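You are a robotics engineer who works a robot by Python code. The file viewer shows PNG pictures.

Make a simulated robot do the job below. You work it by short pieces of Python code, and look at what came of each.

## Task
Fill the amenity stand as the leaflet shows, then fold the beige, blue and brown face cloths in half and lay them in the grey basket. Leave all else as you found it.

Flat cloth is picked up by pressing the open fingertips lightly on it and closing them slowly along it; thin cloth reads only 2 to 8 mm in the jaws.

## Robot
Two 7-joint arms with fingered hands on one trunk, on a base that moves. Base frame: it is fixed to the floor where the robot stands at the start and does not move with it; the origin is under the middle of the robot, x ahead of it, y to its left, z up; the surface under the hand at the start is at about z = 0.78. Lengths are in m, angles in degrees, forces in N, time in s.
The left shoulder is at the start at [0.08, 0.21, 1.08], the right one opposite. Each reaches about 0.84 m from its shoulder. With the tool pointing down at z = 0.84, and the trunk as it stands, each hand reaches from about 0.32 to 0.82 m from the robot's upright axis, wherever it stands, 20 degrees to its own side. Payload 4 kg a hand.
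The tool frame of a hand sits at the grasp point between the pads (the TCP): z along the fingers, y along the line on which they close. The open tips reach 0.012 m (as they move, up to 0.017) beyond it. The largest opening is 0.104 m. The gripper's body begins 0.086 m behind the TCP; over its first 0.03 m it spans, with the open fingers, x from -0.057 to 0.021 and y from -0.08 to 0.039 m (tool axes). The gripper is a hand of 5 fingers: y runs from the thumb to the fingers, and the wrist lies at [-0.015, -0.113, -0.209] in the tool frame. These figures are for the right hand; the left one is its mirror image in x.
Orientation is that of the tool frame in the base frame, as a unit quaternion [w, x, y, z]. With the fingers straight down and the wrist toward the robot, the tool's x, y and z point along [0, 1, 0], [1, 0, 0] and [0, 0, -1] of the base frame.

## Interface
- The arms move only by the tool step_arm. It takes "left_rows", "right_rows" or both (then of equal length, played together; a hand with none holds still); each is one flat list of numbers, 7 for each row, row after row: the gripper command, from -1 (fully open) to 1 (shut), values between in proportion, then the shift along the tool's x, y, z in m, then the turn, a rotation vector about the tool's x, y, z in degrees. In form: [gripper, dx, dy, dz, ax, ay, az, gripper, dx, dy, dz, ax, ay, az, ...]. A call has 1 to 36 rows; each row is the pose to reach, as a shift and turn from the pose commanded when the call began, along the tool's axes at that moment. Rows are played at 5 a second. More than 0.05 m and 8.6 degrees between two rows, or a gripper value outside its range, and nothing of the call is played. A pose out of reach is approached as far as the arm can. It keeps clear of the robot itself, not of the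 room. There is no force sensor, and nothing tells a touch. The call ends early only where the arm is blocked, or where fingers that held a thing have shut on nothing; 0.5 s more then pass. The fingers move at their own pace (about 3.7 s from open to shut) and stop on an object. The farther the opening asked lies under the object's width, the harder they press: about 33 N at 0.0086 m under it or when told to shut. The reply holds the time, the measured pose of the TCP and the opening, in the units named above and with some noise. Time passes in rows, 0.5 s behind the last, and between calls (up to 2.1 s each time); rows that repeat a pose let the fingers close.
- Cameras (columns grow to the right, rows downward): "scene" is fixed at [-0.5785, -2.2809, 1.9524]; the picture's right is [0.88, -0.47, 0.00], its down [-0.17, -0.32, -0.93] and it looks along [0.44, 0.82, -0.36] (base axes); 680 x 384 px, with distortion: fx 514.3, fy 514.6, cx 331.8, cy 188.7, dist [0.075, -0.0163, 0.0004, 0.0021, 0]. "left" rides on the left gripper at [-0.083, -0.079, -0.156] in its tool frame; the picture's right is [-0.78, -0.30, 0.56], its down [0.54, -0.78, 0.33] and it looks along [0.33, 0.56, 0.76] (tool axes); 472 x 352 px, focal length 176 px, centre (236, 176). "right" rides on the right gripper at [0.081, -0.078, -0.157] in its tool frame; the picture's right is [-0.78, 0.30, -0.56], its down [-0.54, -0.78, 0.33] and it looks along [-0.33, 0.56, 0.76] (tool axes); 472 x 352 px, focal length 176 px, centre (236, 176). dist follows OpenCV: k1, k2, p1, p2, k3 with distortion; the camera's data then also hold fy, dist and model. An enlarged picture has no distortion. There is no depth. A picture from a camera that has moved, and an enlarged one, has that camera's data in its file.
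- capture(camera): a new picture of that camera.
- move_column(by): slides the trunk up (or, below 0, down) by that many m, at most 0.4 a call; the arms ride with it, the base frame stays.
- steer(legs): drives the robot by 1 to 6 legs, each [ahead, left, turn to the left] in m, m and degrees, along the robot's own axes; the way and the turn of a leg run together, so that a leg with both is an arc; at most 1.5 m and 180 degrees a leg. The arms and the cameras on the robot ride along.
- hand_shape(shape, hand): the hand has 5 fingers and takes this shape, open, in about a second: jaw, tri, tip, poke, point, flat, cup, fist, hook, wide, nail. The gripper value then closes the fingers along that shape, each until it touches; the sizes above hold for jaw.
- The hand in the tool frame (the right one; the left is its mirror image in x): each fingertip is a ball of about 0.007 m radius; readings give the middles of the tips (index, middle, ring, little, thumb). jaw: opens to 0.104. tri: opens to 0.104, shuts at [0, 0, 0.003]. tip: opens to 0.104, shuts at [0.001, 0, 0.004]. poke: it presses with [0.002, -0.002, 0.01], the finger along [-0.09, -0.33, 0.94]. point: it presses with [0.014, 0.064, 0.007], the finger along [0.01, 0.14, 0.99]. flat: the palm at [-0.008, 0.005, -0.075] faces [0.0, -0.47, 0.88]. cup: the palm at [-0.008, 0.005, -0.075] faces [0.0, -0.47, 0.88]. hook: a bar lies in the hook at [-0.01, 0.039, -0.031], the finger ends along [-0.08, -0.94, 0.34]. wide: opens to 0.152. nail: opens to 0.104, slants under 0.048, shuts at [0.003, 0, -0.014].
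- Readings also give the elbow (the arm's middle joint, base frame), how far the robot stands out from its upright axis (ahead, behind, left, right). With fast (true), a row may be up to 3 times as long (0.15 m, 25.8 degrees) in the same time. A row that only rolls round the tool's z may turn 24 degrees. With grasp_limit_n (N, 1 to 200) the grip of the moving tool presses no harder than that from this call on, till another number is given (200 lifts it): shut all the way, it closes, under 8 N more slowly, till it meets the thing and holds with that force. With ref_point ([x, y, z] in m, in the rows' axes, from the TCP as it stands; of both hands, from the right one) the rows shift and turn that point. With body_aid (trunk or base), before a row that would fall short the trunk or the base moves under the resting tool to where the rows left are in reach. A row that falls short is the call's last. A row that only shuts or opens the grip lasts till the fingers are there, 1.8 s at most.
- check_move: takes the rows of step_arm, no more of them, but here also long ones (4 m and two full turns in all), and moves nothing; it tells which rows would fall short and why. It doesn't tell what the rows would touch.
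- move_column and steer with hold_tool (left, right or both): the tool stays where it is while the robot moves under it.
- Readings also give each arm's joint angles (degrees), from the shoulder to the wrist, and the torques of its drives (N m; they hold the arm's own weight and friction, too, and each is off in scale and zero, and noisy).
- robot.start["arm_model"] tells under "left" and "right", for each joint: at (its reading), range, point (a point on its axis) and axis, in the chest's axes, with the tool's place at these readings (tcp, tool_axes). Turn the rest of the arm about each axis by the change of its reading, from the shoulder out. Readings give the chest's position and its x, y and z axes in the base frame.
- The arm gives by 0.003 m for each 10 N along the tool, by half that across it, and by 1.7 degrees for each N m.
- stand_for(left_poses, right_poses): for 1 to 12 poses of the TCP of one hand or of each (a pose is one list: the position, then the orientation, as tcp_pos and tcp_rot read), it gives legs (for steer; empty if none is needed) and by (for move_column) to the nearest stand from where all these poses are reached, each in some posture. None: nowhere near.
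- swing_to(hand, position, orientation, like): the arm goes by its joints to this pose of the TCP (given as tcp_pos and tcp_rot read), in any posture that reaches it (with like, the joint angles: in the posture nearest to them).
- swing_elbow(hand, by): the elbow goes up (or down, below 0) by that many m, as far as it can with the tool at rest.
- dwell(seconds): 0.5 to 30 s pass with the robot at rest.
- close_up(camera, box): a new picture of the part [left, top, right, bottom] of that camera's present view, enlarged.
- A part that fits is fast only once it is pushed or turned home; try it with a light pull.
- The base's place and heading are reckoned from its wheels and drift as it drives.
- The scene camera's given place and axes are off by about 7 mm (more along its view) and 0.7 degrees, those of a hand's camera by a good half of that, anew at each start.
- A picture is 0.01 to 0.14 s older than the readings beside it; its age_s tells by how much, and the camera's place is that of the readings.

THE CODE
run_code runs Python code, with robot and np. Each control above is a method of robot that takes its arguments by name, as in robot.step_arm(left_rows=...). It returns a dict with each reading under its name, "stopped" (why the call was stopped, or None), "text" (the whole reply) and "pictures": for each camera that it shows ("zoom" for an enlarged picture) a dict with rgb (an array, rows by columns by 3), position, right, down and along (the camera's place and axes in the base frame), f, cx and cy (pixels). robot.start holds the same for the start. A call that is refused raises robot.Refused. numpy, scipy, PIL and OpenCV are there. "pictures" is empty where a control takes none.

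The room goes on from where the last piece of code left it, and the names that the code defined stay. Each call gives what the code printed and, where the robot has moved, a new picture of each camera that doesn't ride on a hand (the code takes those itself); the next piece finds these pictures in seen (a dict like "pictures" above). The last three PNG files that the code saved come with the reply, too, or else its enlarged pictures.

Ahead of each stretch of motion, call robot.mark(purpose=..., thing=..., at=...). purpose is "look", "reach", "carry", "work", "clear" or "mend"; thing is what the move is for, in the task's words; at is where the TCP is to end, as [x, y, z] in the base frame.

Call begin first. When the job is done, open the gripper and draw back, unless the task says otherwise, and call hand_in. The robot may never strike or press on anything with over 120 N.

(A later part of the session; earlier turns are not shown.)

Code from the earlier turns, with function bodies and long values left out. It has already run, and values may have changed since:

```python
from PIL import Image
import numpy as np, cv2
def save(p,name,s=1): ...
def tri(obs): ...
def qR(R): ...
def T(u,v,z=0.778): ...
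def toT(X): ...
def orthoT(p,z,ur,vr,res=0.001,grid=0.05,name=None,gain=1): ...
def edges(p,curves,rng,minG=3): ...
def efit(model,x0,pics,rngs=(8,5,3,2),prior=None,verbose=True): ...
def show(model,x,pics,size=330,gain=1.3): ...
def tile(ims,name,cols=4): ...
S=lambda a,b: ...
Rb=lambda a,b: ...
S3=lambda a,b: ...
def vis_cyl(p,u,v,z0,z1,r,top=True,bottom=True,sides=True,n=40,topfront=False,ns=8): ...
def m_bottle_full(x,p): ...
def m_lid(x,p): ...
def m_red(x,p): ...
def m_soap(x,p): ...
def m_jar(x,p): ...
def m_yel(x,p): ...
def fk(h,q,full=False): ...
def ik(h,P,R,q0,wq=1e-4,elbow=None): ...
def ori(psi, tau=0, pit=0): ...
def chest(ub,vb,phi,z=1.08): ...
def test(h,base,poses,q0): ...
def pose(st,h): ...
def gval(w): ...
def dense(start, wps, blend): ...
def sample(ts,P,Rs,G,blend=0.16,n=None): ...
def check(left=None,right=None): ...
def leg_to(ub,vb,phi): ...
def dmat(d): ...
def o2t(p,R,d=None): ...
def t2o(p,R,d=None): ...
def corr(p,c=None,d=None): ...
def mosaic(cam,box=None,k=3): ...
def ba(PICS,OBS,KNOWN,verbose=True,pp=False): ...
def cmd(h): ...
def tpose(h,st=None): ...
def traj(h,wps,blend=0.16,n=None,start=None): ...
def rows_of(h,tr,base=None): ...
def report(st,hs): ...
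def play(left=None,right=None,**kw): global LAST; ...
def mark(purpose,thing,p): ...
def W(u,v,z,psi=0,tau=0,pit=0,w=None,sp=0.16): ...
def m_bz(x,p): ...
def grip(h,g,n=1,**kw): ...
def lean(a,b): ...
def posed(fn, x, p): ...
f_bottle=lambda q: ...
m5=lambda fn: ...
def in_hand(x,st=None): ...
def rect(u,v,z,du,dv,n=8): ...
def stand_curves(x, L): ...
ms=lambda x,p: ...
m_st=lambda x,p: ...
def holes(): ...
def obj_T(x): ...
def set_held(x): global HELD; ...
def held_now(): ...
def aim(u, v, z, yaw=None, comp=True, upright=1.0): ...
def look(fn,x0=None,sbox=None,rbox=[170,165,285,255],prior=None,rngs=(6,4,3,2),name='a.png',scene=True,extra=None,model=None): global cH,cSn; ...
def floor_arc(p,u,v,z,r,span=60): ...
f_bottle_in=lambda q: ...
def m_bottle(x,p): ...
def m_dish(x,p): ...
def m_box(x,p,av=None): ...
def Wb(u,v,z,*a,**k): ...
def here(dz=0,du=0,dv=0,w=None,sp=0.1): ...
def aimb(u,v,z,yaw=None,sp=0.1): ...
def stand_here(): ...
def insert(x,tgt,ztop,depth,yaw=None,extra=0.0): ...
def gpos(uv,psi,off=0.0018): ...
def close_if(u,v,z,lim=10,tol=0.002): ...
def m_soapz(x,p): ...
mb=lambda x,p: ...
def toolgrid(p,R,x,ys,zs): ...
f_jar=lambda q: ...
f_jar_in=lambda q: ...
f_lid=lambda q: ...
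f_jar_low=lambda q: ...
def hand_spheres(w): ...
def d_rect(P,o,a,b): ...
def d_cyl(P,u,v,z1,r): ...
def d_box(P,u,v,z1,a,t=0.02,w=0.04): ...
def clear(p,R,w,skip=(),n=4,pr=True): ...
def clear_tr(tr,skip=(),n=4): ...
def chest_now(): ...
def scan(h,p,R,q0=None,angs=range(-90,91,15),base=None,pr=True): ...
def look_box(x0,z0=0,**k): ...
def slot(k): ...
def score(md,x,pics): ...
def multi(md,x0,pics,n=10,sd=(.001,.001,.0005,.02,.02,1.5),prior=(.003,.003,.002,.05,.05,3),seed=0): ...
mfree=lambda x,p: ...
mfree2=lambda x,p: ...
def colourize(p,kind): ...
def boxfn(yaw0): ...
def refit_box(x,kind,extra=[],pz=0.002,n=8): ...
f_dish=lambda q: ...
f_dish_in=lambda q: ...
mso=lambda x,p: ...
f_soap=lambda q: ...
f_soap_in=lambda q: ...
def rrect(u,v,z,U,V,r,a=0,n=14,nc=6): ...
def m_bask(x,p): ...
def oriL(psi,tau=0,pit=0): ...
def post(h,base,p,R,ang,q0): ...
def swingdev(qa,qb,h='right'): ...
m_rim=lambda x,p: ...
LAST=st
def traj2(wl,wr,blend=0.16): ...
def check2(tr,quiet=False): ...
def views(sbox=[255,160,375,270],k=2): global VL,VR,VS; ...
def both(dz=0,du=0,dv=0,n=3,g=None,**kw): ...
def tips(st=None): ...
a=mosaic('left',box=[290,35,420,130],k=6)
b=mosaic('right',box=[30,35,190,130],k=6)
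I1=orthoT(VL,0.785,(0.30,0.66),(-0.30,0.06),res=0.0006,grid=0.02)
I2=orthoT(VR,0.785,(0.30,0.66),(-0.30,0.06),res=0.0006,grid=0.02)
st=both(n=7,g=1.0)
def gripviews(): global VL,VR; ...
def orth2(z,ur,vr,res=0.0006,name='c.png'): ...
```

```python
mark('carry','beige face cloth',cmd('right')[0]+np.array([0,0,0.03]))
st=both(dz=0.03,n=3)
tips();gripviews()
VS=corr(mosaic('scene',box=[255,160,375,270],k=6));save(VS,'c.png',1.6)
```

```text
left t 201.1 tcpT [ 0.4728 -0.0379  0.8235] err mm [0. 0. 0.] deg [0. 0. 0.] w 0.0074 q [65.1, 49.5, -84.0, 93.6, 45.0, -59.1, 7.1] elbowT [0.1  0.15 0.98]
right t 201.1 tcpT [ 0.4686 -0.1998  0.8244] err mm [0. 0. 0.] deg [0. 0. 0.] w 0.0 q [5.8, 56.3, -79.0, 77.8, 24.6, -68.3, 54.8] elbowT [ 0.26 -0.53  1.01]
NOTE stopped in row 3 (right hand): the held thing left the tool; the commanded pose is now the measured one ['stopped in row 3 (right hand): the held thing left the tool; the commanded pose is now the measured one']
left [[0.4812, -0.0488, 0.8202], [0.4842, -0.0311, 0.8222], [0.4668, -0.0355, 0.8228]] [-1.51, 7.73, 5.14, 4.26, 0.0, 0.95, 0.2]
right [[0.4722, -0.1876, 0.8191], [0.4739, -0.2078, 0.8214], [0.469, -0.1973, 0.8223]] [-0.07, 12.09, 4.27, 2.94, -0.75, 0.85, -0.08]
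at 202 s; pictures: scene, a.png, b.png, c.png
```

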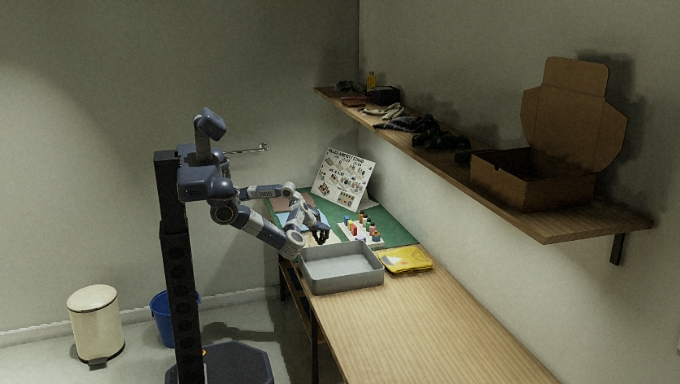

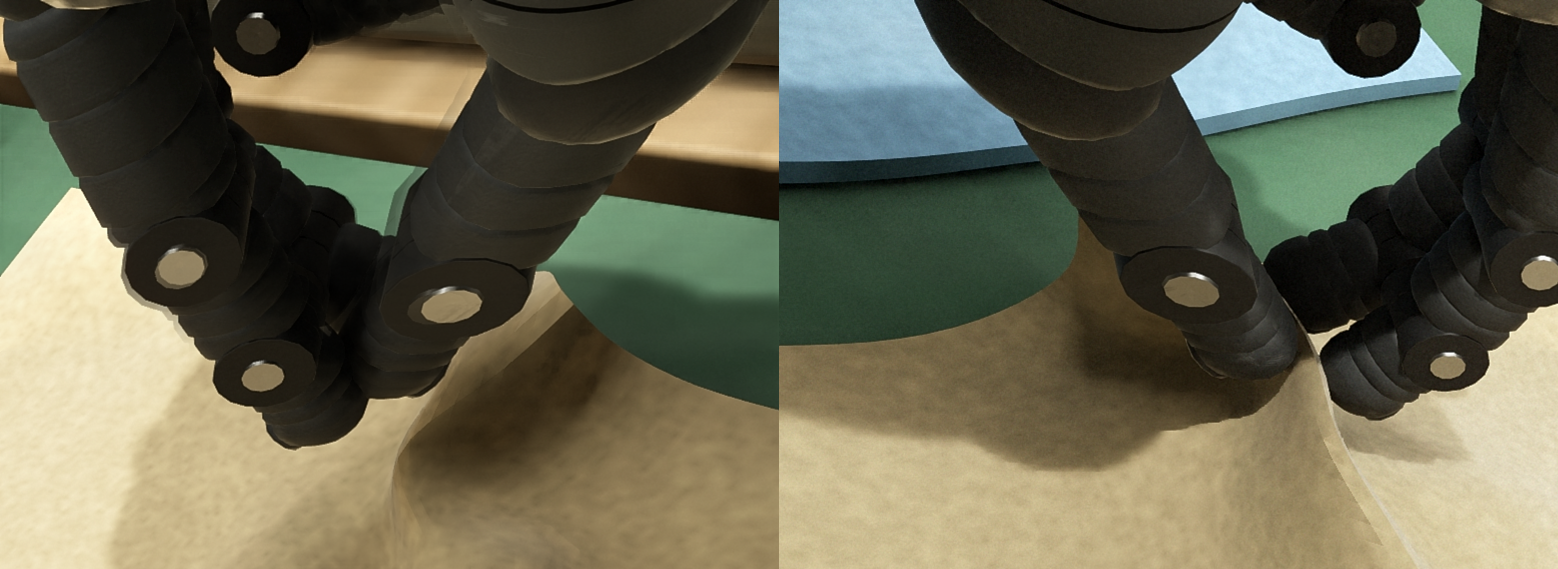

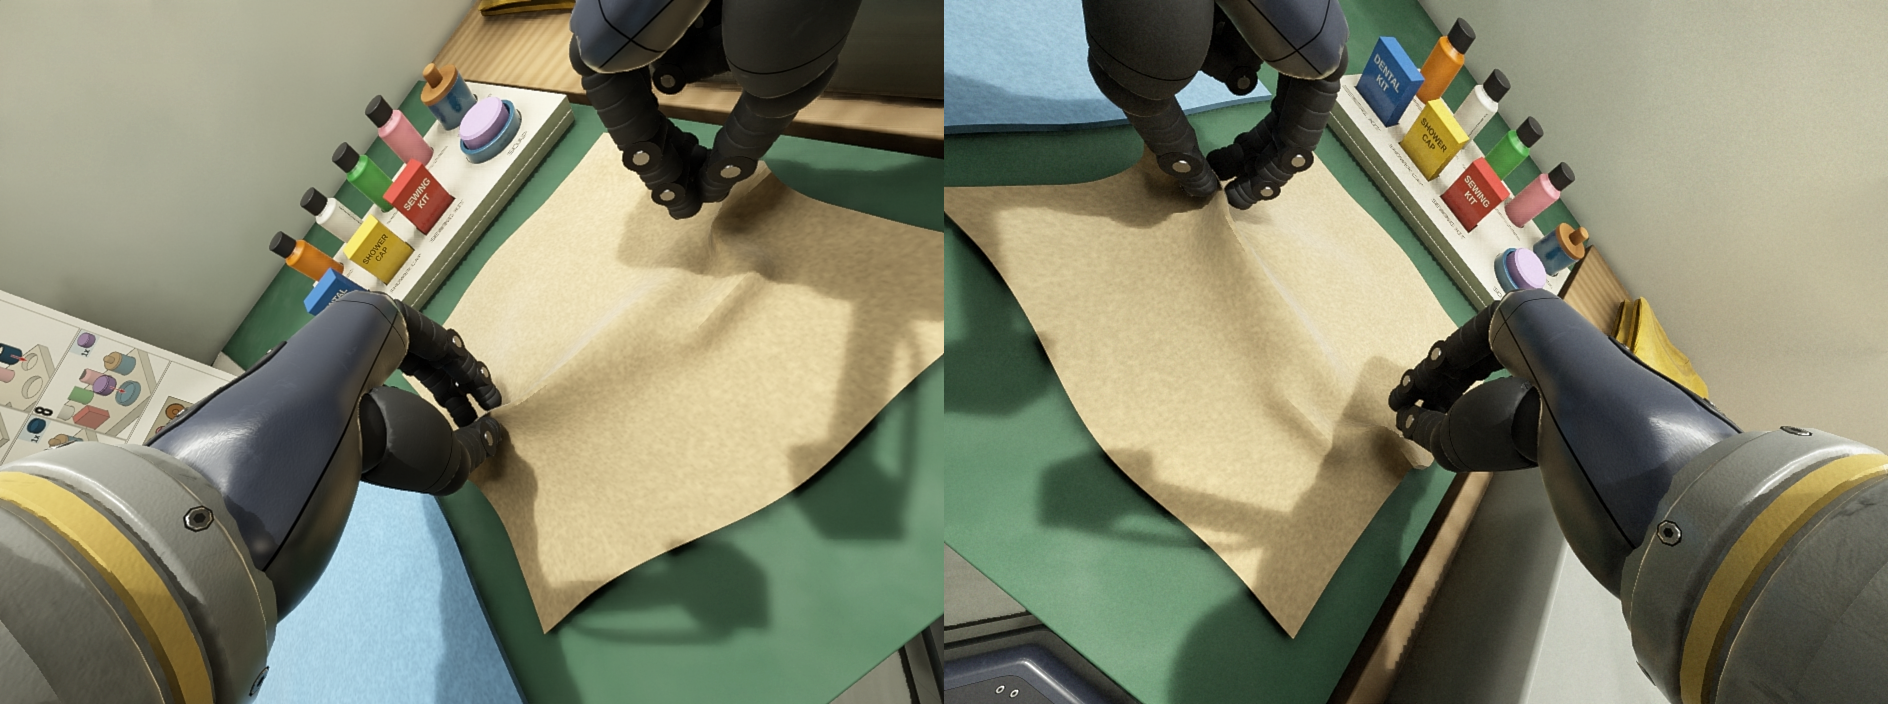

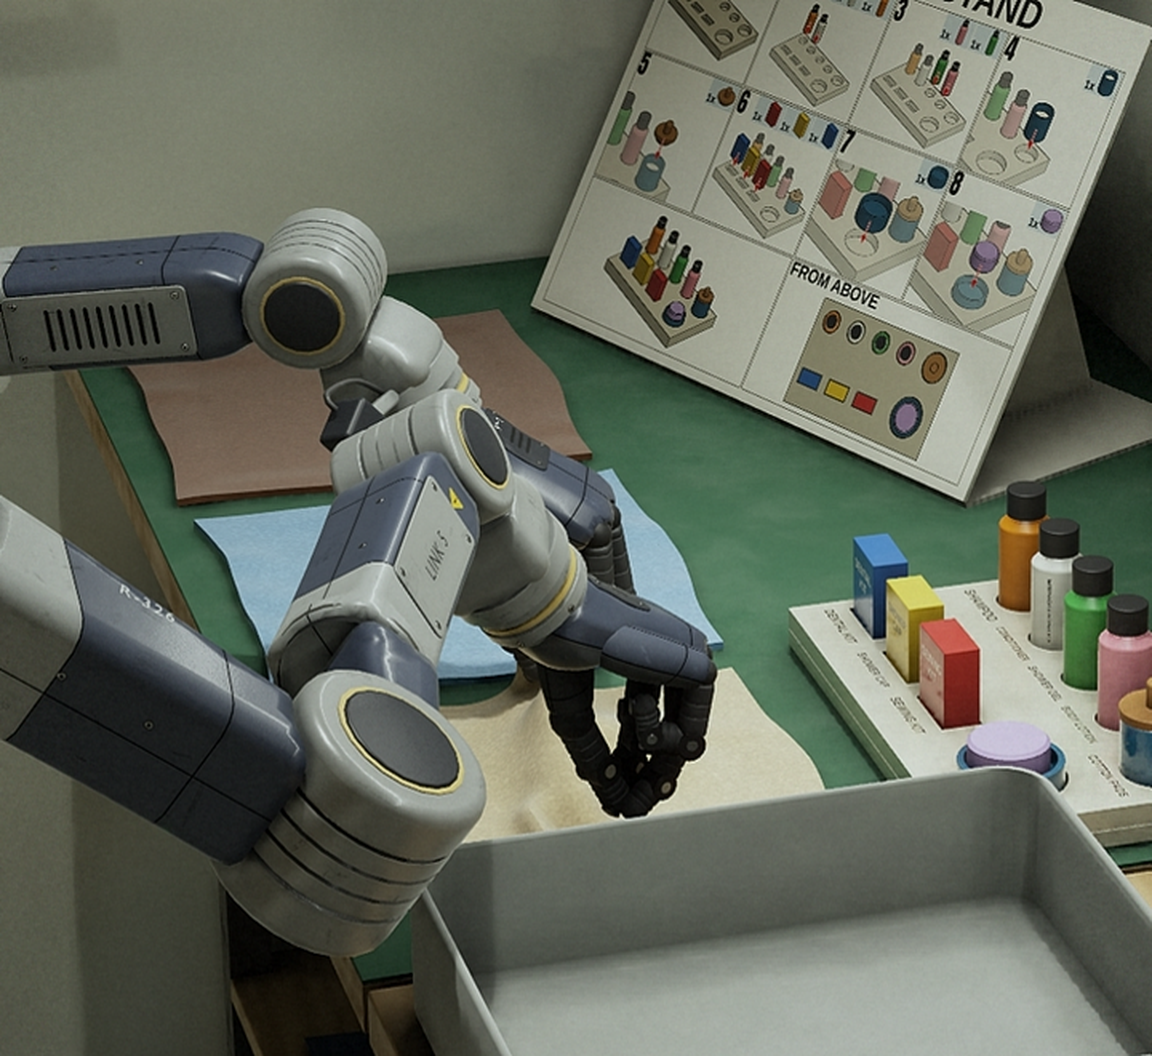

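```python
gripviews();orth2(0.786,(0.32,0.64),(-0.29,0.05))
print(LAST['text'])
```

```text
time_s: 201.1
left_tcp_pos: [0.4573, -0.1289, 0.8235]
left_tcp_rot: [0.006, 0.866, 0.501, 0.005]
left_grip_width: 0.0074
left_shape: tri
left_fingertips: [[-0.0078, 0.0113, 0.0035], [0.01, 0.0087, 0.0015], [0.0253, -0.0055, -0.0655], [0.0368, -0.0056, -0.0699], [0.0004, -0.0065, 0.0006]]
left_joint angles: [65.1, 49.5, -84.0, 93.6, 45.0, -59.1, 7.1]
left_joint torques: [-1.51, 7.73, 5.14, 4.26, 0.0, 0.95, 0.2]
left_elbow: [0.13, 0.128, 0.983]
right_tcp_pos: [0.4201, -0.2865, 0.8244]
right_tcp_rot: [0.005, 0.668, 0.744, 0.005]
right_grip_width: 0.0
right_shape: tri
right_fingertips: [[0.0104, 0.0071, 0.0054], [-0.0093, 0.0025, 0.003], [-0.0252, -0.0069, -0.0584], [-0.0356, -0.0079, -0.0647], [0.0022, 0.0011, 0.0021]]
right_joint angles: [5.8, 56.3, -79.0, 77.8, 24.6, -68.3, 54.8]
right_joint torques: [-0.07, 12.09, 4.27, 2.94, -0.75, 0.85, -0.08]
right_elbow: [0.147, -0.57, 1.01]
left joints allow a turn about the tool's z of: [160.0, -100.0]
right joints allow a turn about the tool's z of: [100.0, -110.0]
trunk travel left (down, up): [-0.555, 0.285]
robot x, y, heading: [-0.1177, -0.2527, -12.3]
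stands out: [0.58, 0.27, 0.5, 0.32]
chest position: [-0.1115, -0.2517, 1.1799]
chest axes: [[0.9767, -0.2145, -0.0027], [0.2145, 0.9767, -0.0009], [0.0029, 0.0003, 1.0]]
stopped in row 3 (right hand): the held thing left the tool; the commanded pose is now the measured one
at 202 s; pictures: a.png, b.png, c.png
```

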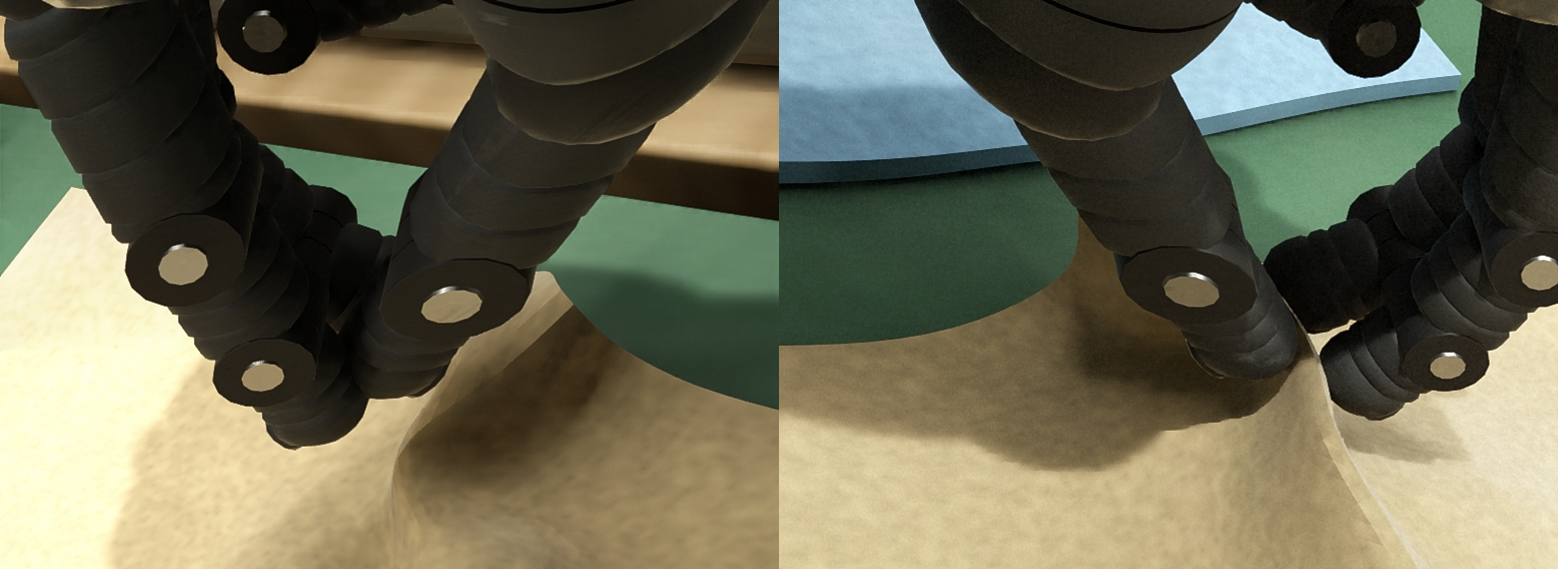

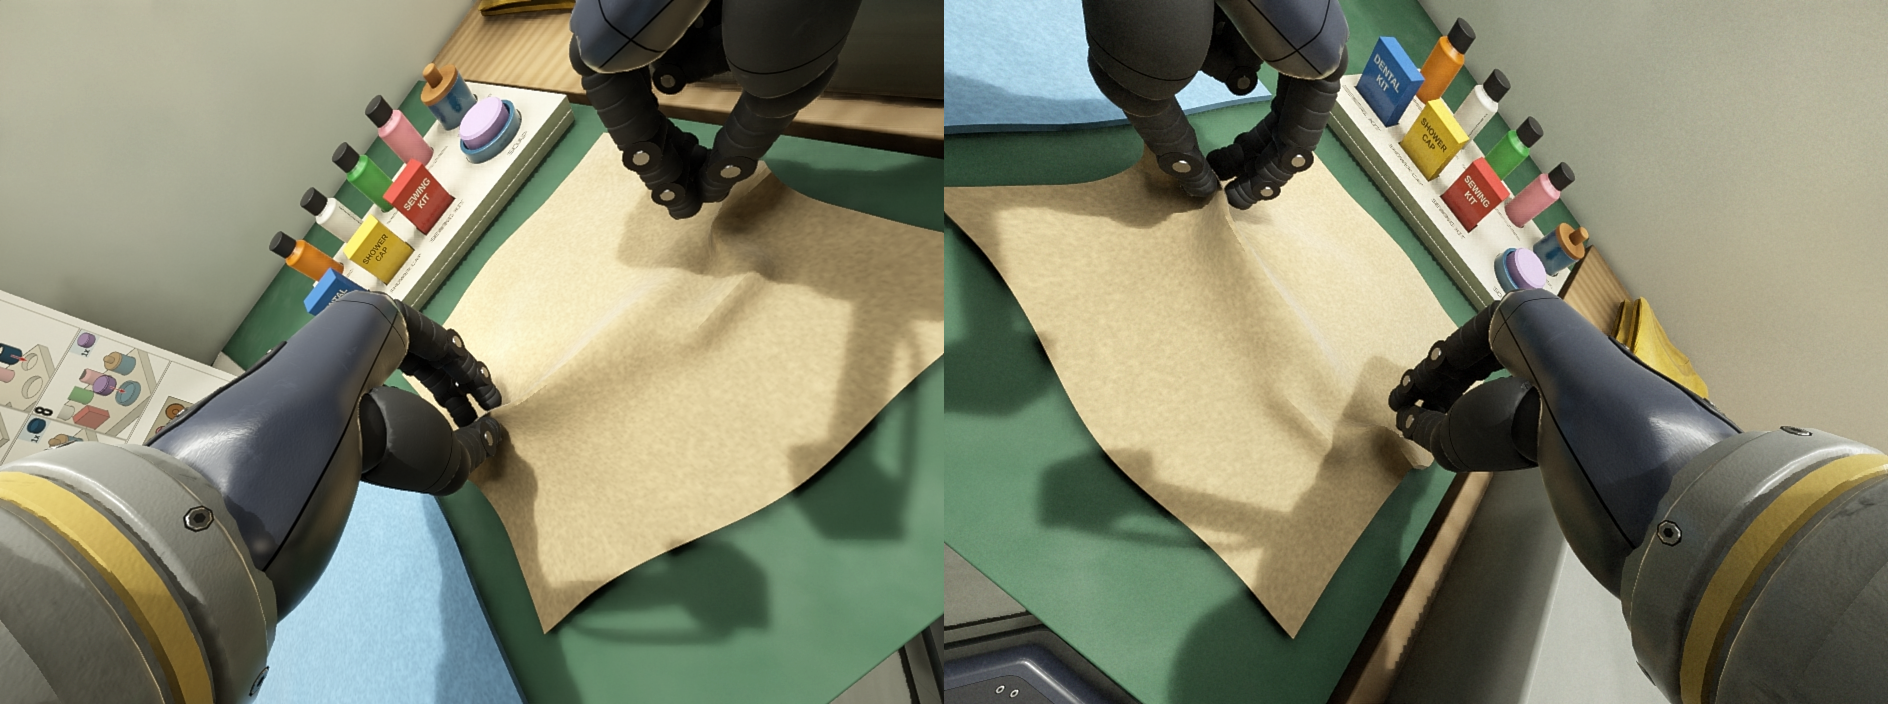

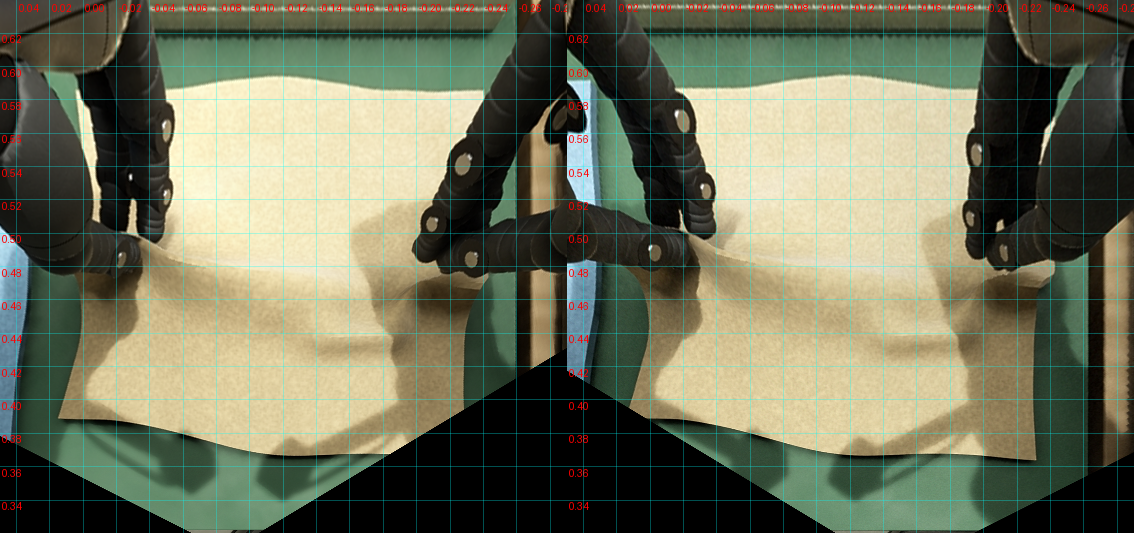

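```python
A=corr(mosaic('left',box=[310,50,430,160],k=6));B=corr(mosaic('right',box=[170,170,280,270],k=6))
save(A,'a.png',1.5); save(B,'b.png',1.5); print(A['rgb'].shape,B['rgb'].shape)
```

```text
(659, 719, 3) (599, 659, 3)
at 202 s; pictures: a.png, b.png
```

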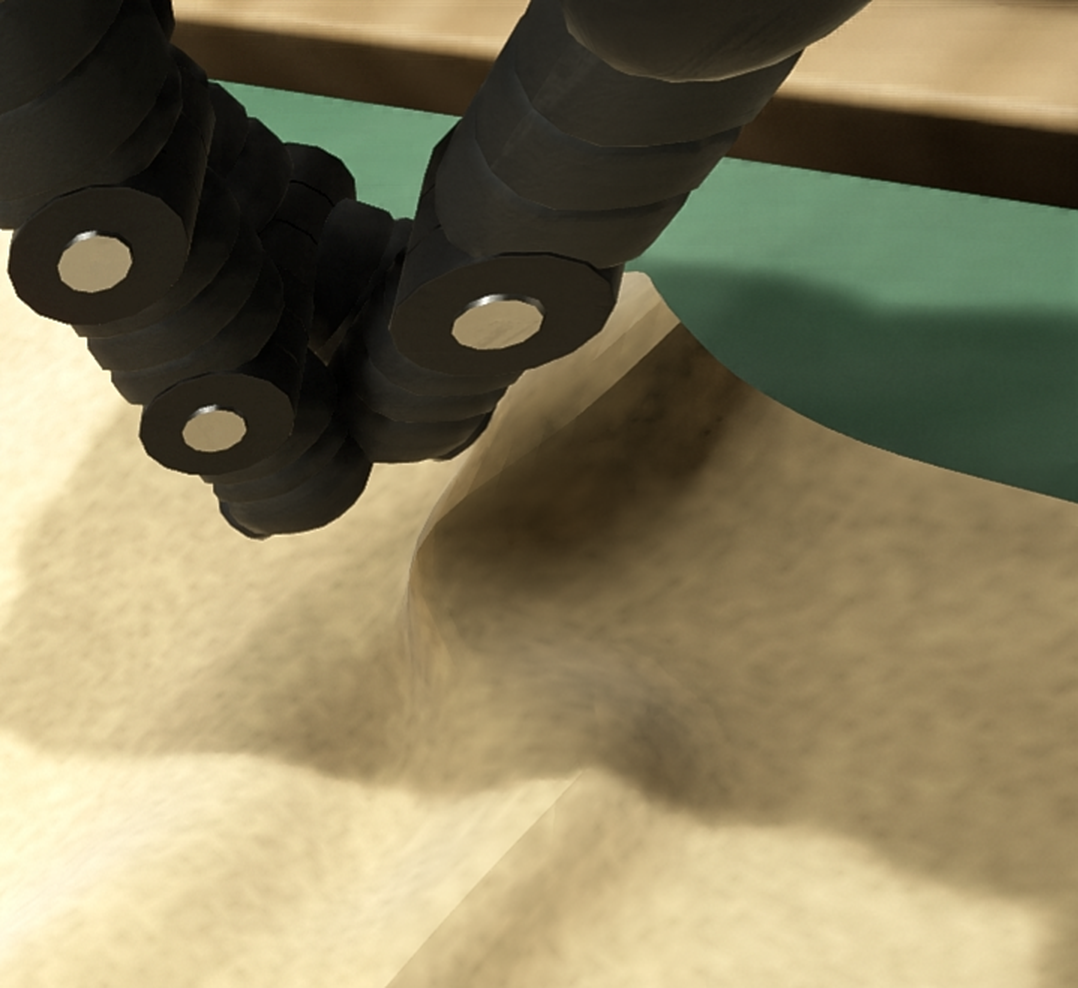

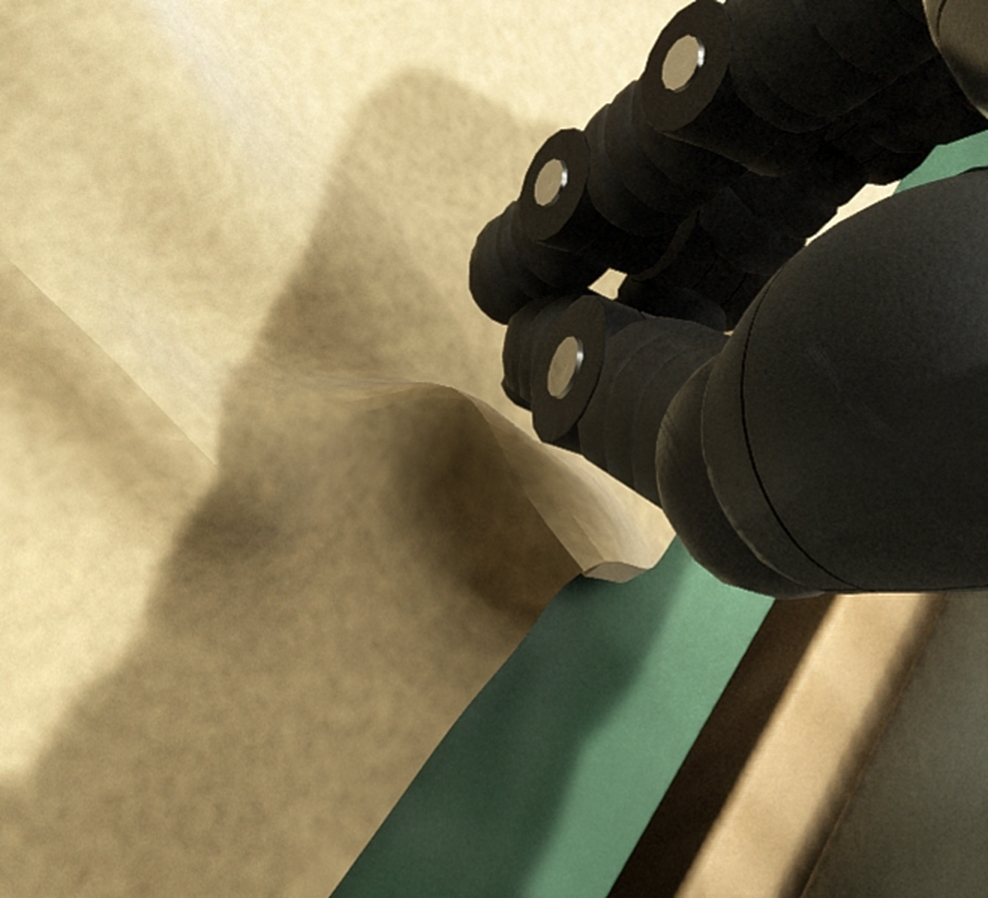

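```python
for a,b in [((680,323),(583,573)),((640,272),(600,562)),((420,545),(455,388)),((580,772),(215,466))]:
    X,e=tri([(A,a[0]/1.5,a[1]/1.5),(B,b[0]/1.5,b[1]/1.5)]);print(toT(X).round(4),np.round(e,4))
print(toT(cmd('left')[0]),toT(cmd('right')[0]))
```

```text
[ 0.4596 -0.2271  0.8005] [0.0001 0.0001]
[ 0.4617 -0.2261  0.8067] [0.002 0.002]
[ 0.4681 -0.1991  0.7932] [0.0001 0.0001]
[ 0.4368 -0.1819  0.7922] [0.0001 0.0001]
[ 0.4728 -0.0379  0.8235] [ 0.4686 -0.1998  0.8244]
at 202 s; pictures: none, as the robot has not moved
```

```python
mark('mend','beige face cloth',T(0.464,-0.205,0.7945))
p,R=cmd('right');R1=ori(18,0,1)
g=gval(0.042)
tr=[]
n=9
for i in range(1,n+1):
    s=i/n
    sz=np.clip((i-4)/5,0,1);sz=(1-np.cos(sz*np.pi))/2
    sx=(1-np.cos(min(1,i/5)*np.pi))/2
    q=toT(p)
    tr.append((T(q[0]+(0.464-q[0])*sx,q[1]+(-0.205-q[1])*sx,q[2]+(0.7945-q[2])*sz),R1,g))
st=play(right=tr);tips();gripviews()
```

```text
right t 203.9 tcpT [ 0.4635 -0.205   0.7954] err mm [-0.5  0.   0.9] deg [ 0.19 -0.04  0.05] w 0.0418 q [6.9, 52.7, -80.5, 76.6, 21.3, -65.2, 55.3] elbowT [ 0.25 -0.53  1.  ]
left [[0.4812, -0.0488, 0.8202], [0.4842, -0.0311, 0.8222], [0.4668, -0.0355, 0.8228]] [-1.44, 7.36, 5.26, 4.39, 0.0, 0.94, 0.23]
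right [[0.488, -0.1883, 0.7926], [0.4926, -0.2038, 0.7915], [0.436, -0.2139, 0.7921]] [-0.3, 10.65, 3.41, 2.76, -0.46, 0.73, -0.03]
at 204 s; pictures: scene, a.png, b.png
```

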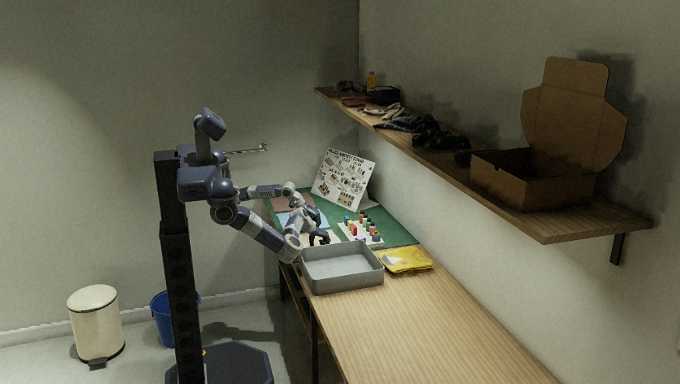

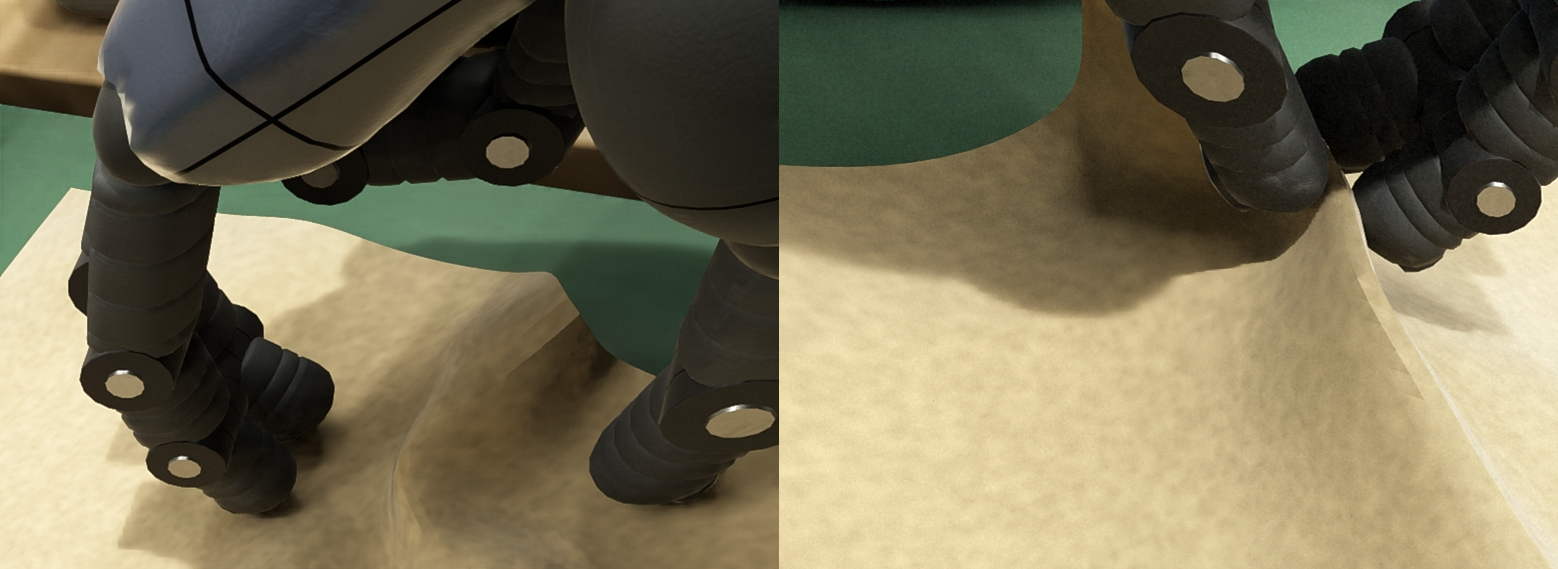

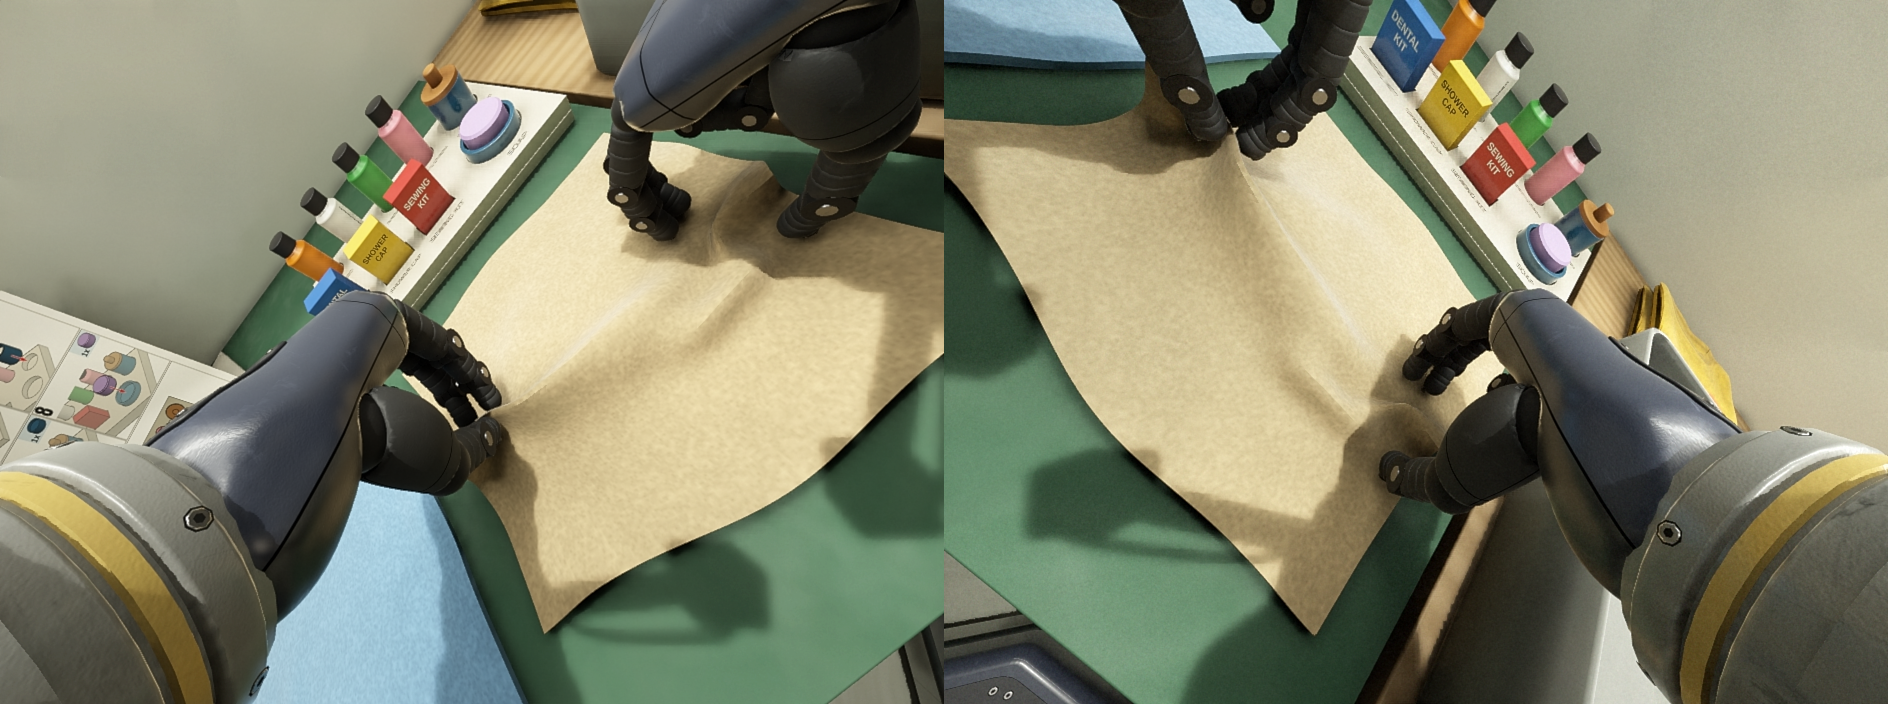

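```python
st=grip('right',1.0,n=2,grasp_limit_n=12);tips();print(st['right_fingertips']);gripviews()
```

```text
right t 206.6 tcpT [ 0.4638 -0.2043  0.7961] err mm [-0.2  0.7  1.6] deg [0.18 0.12 0.05] w 0.0 q [6.9, 52.8, -80.4, 76.5, 21.5, -65.1, 55.1] elbowT [ 0.25 -0.53  1.  ]
left [[0.4811, -0.0487, 0.8202], [0.4841, -0.031, 0.8222], [0.4666, -0.0354, 0.8228]] [-1.24, 7.78, 5.29, 4.43, -0.08, 0.87, 0.19]
right [[0.4627, -0.1959, 0.7915], [0.4717, -0.213, 0.7908], [0.4508, -0.2091, 0.7923]] [0.75, 10.5, 3.26, 2.21, -0.64, 0.35, -0.15]
[[0.0083, 0.0015, 0.0046], [-0.0107, 0.0047, 0.0053], [-0.0253, -0.0079, -0.0611], [-0.0361, -0.0073, -0.0672], [-0.0005, -0.0139, 0.0036]]
at 207 s; pictures: scene, a.png, b.png
```

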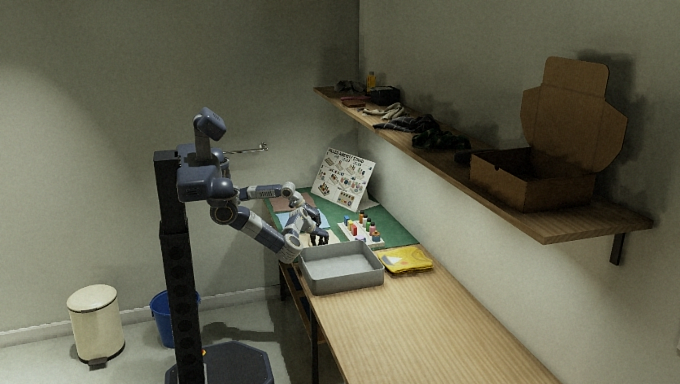

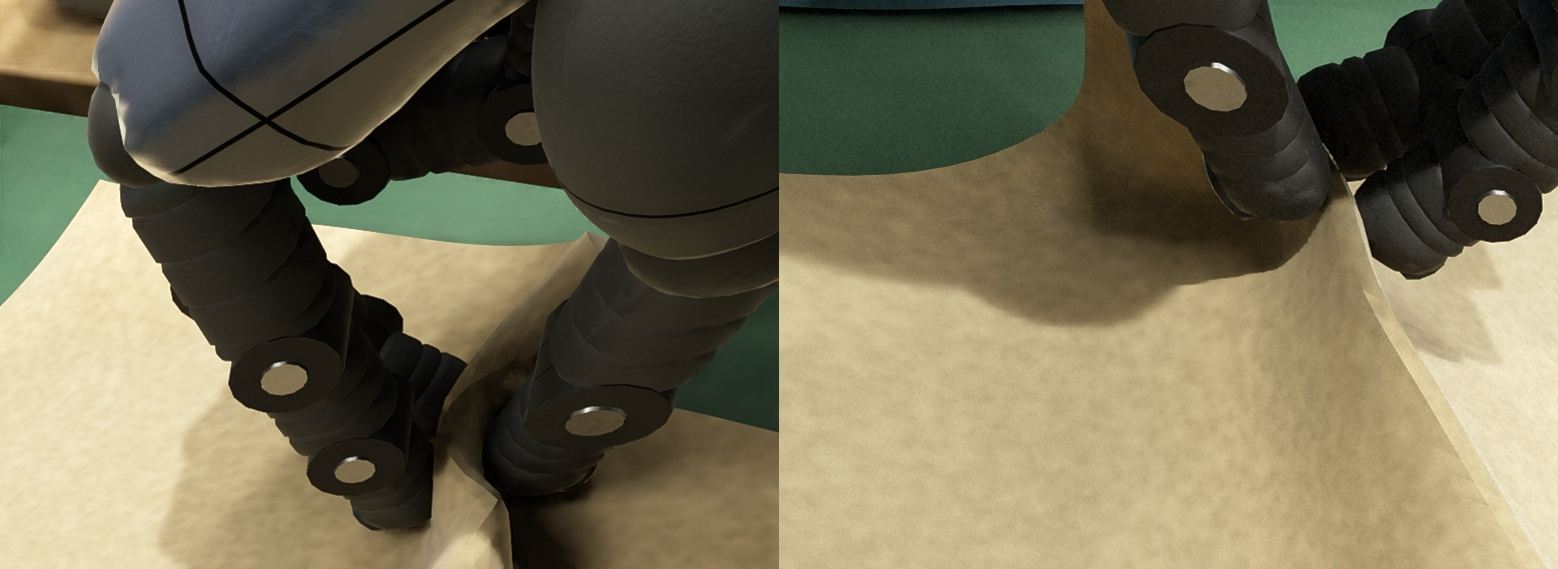

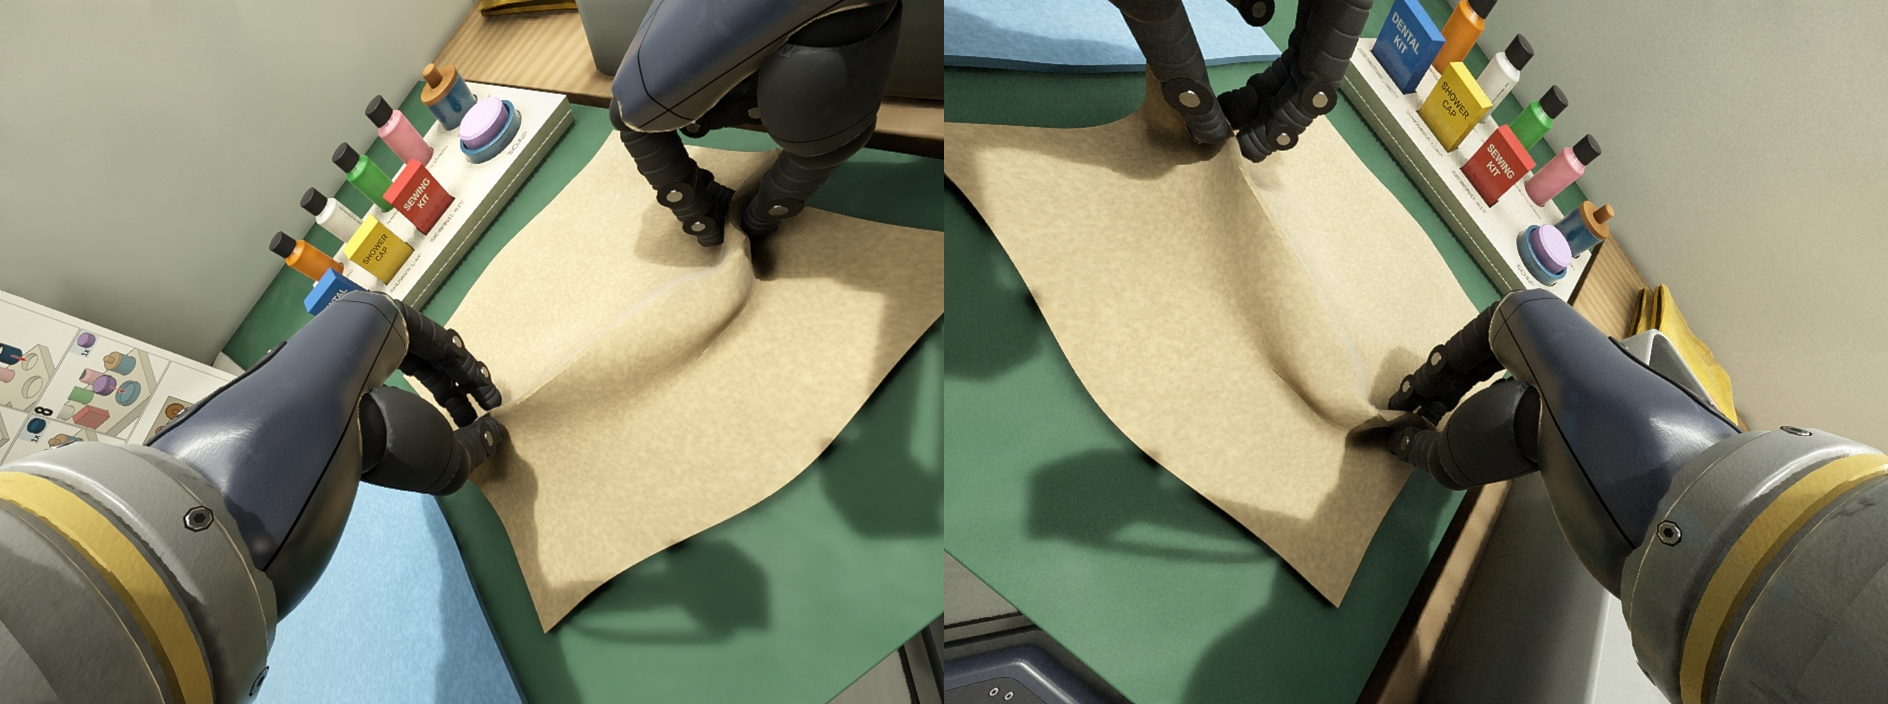

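```python
mark('work','beige face cloth',T(0.468,-0.205,0.93))
tr=traj2([W(0.470,-0.038,0.93,-18,0,3,sp=0.09)],[W(0.468,-0.205,0.93,18,0,3,sp=0.09)])
print(len(tr['left']));st=play(**tr);tips();print(st['right_fingertips'],st['left_fingertips']);gripviews()
VS=corr(mosaic('scene',box=[255,160,375,270],k=6));save(VS,'c.png',1.6)
```

```text
12
left t 209.3 tcpT [ 0.4699 -0.0377  0.9298] err mm [-0.1  0.3 -0.2] deg [-0.03 -0.03  0.05] w 0.0074 q [63.2, 59.8, -74.1, 102.2, 53.5, -70.5, 12.3] elbowT [0.12 0.18 1.02]
right t 209.3 tcpT [ 0.4683 -0.2047  0.9299] err mm [ 0.3  0.3 -0.1] deg [0.16 0.09 0.05] w 0.0 q [6.4, 65.3, -72.1, 86.8, 31.4, -80.3, 52.9] elbowT [ 0.28 -0.53  1.05]
left [[0.4769, -0.0483, 0.9276], [0.4813, -0.0309, 0.9288], [0.4639, -0.0353, 0.9289]] [-1.47, 8.31, 5.46, 3.13, -0.11, 0.95, 0.24]
right [[0.4703, -0.1956, 0.9253], [0.4751, -0.214, 0.9255], [0.4563, -0.2087, 0.9247]] [-0.07, 12.92, 4.73, 2.03, -0.79, 0.82, -0.09]
[[0.008, 0.0045, 0.0048], [-0.0109, 0.0034, 0.0046], [-0.0248, -0.0049, -0.065], [-0.0369, -0.0048, -0.0704], [-0.0001, -0.0129, 0.0046]] [[-0.008, 0.0098, 0.0027], [0.01, 0.0087, 0.0015], [0.0253, -0.0055, -0.0655], [0.0368, -0.0056, -0.0699], [0.0004, -0.0065, 0.0006]]
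at 210 s; pictures: scene, a.png, b.png, c.png
```

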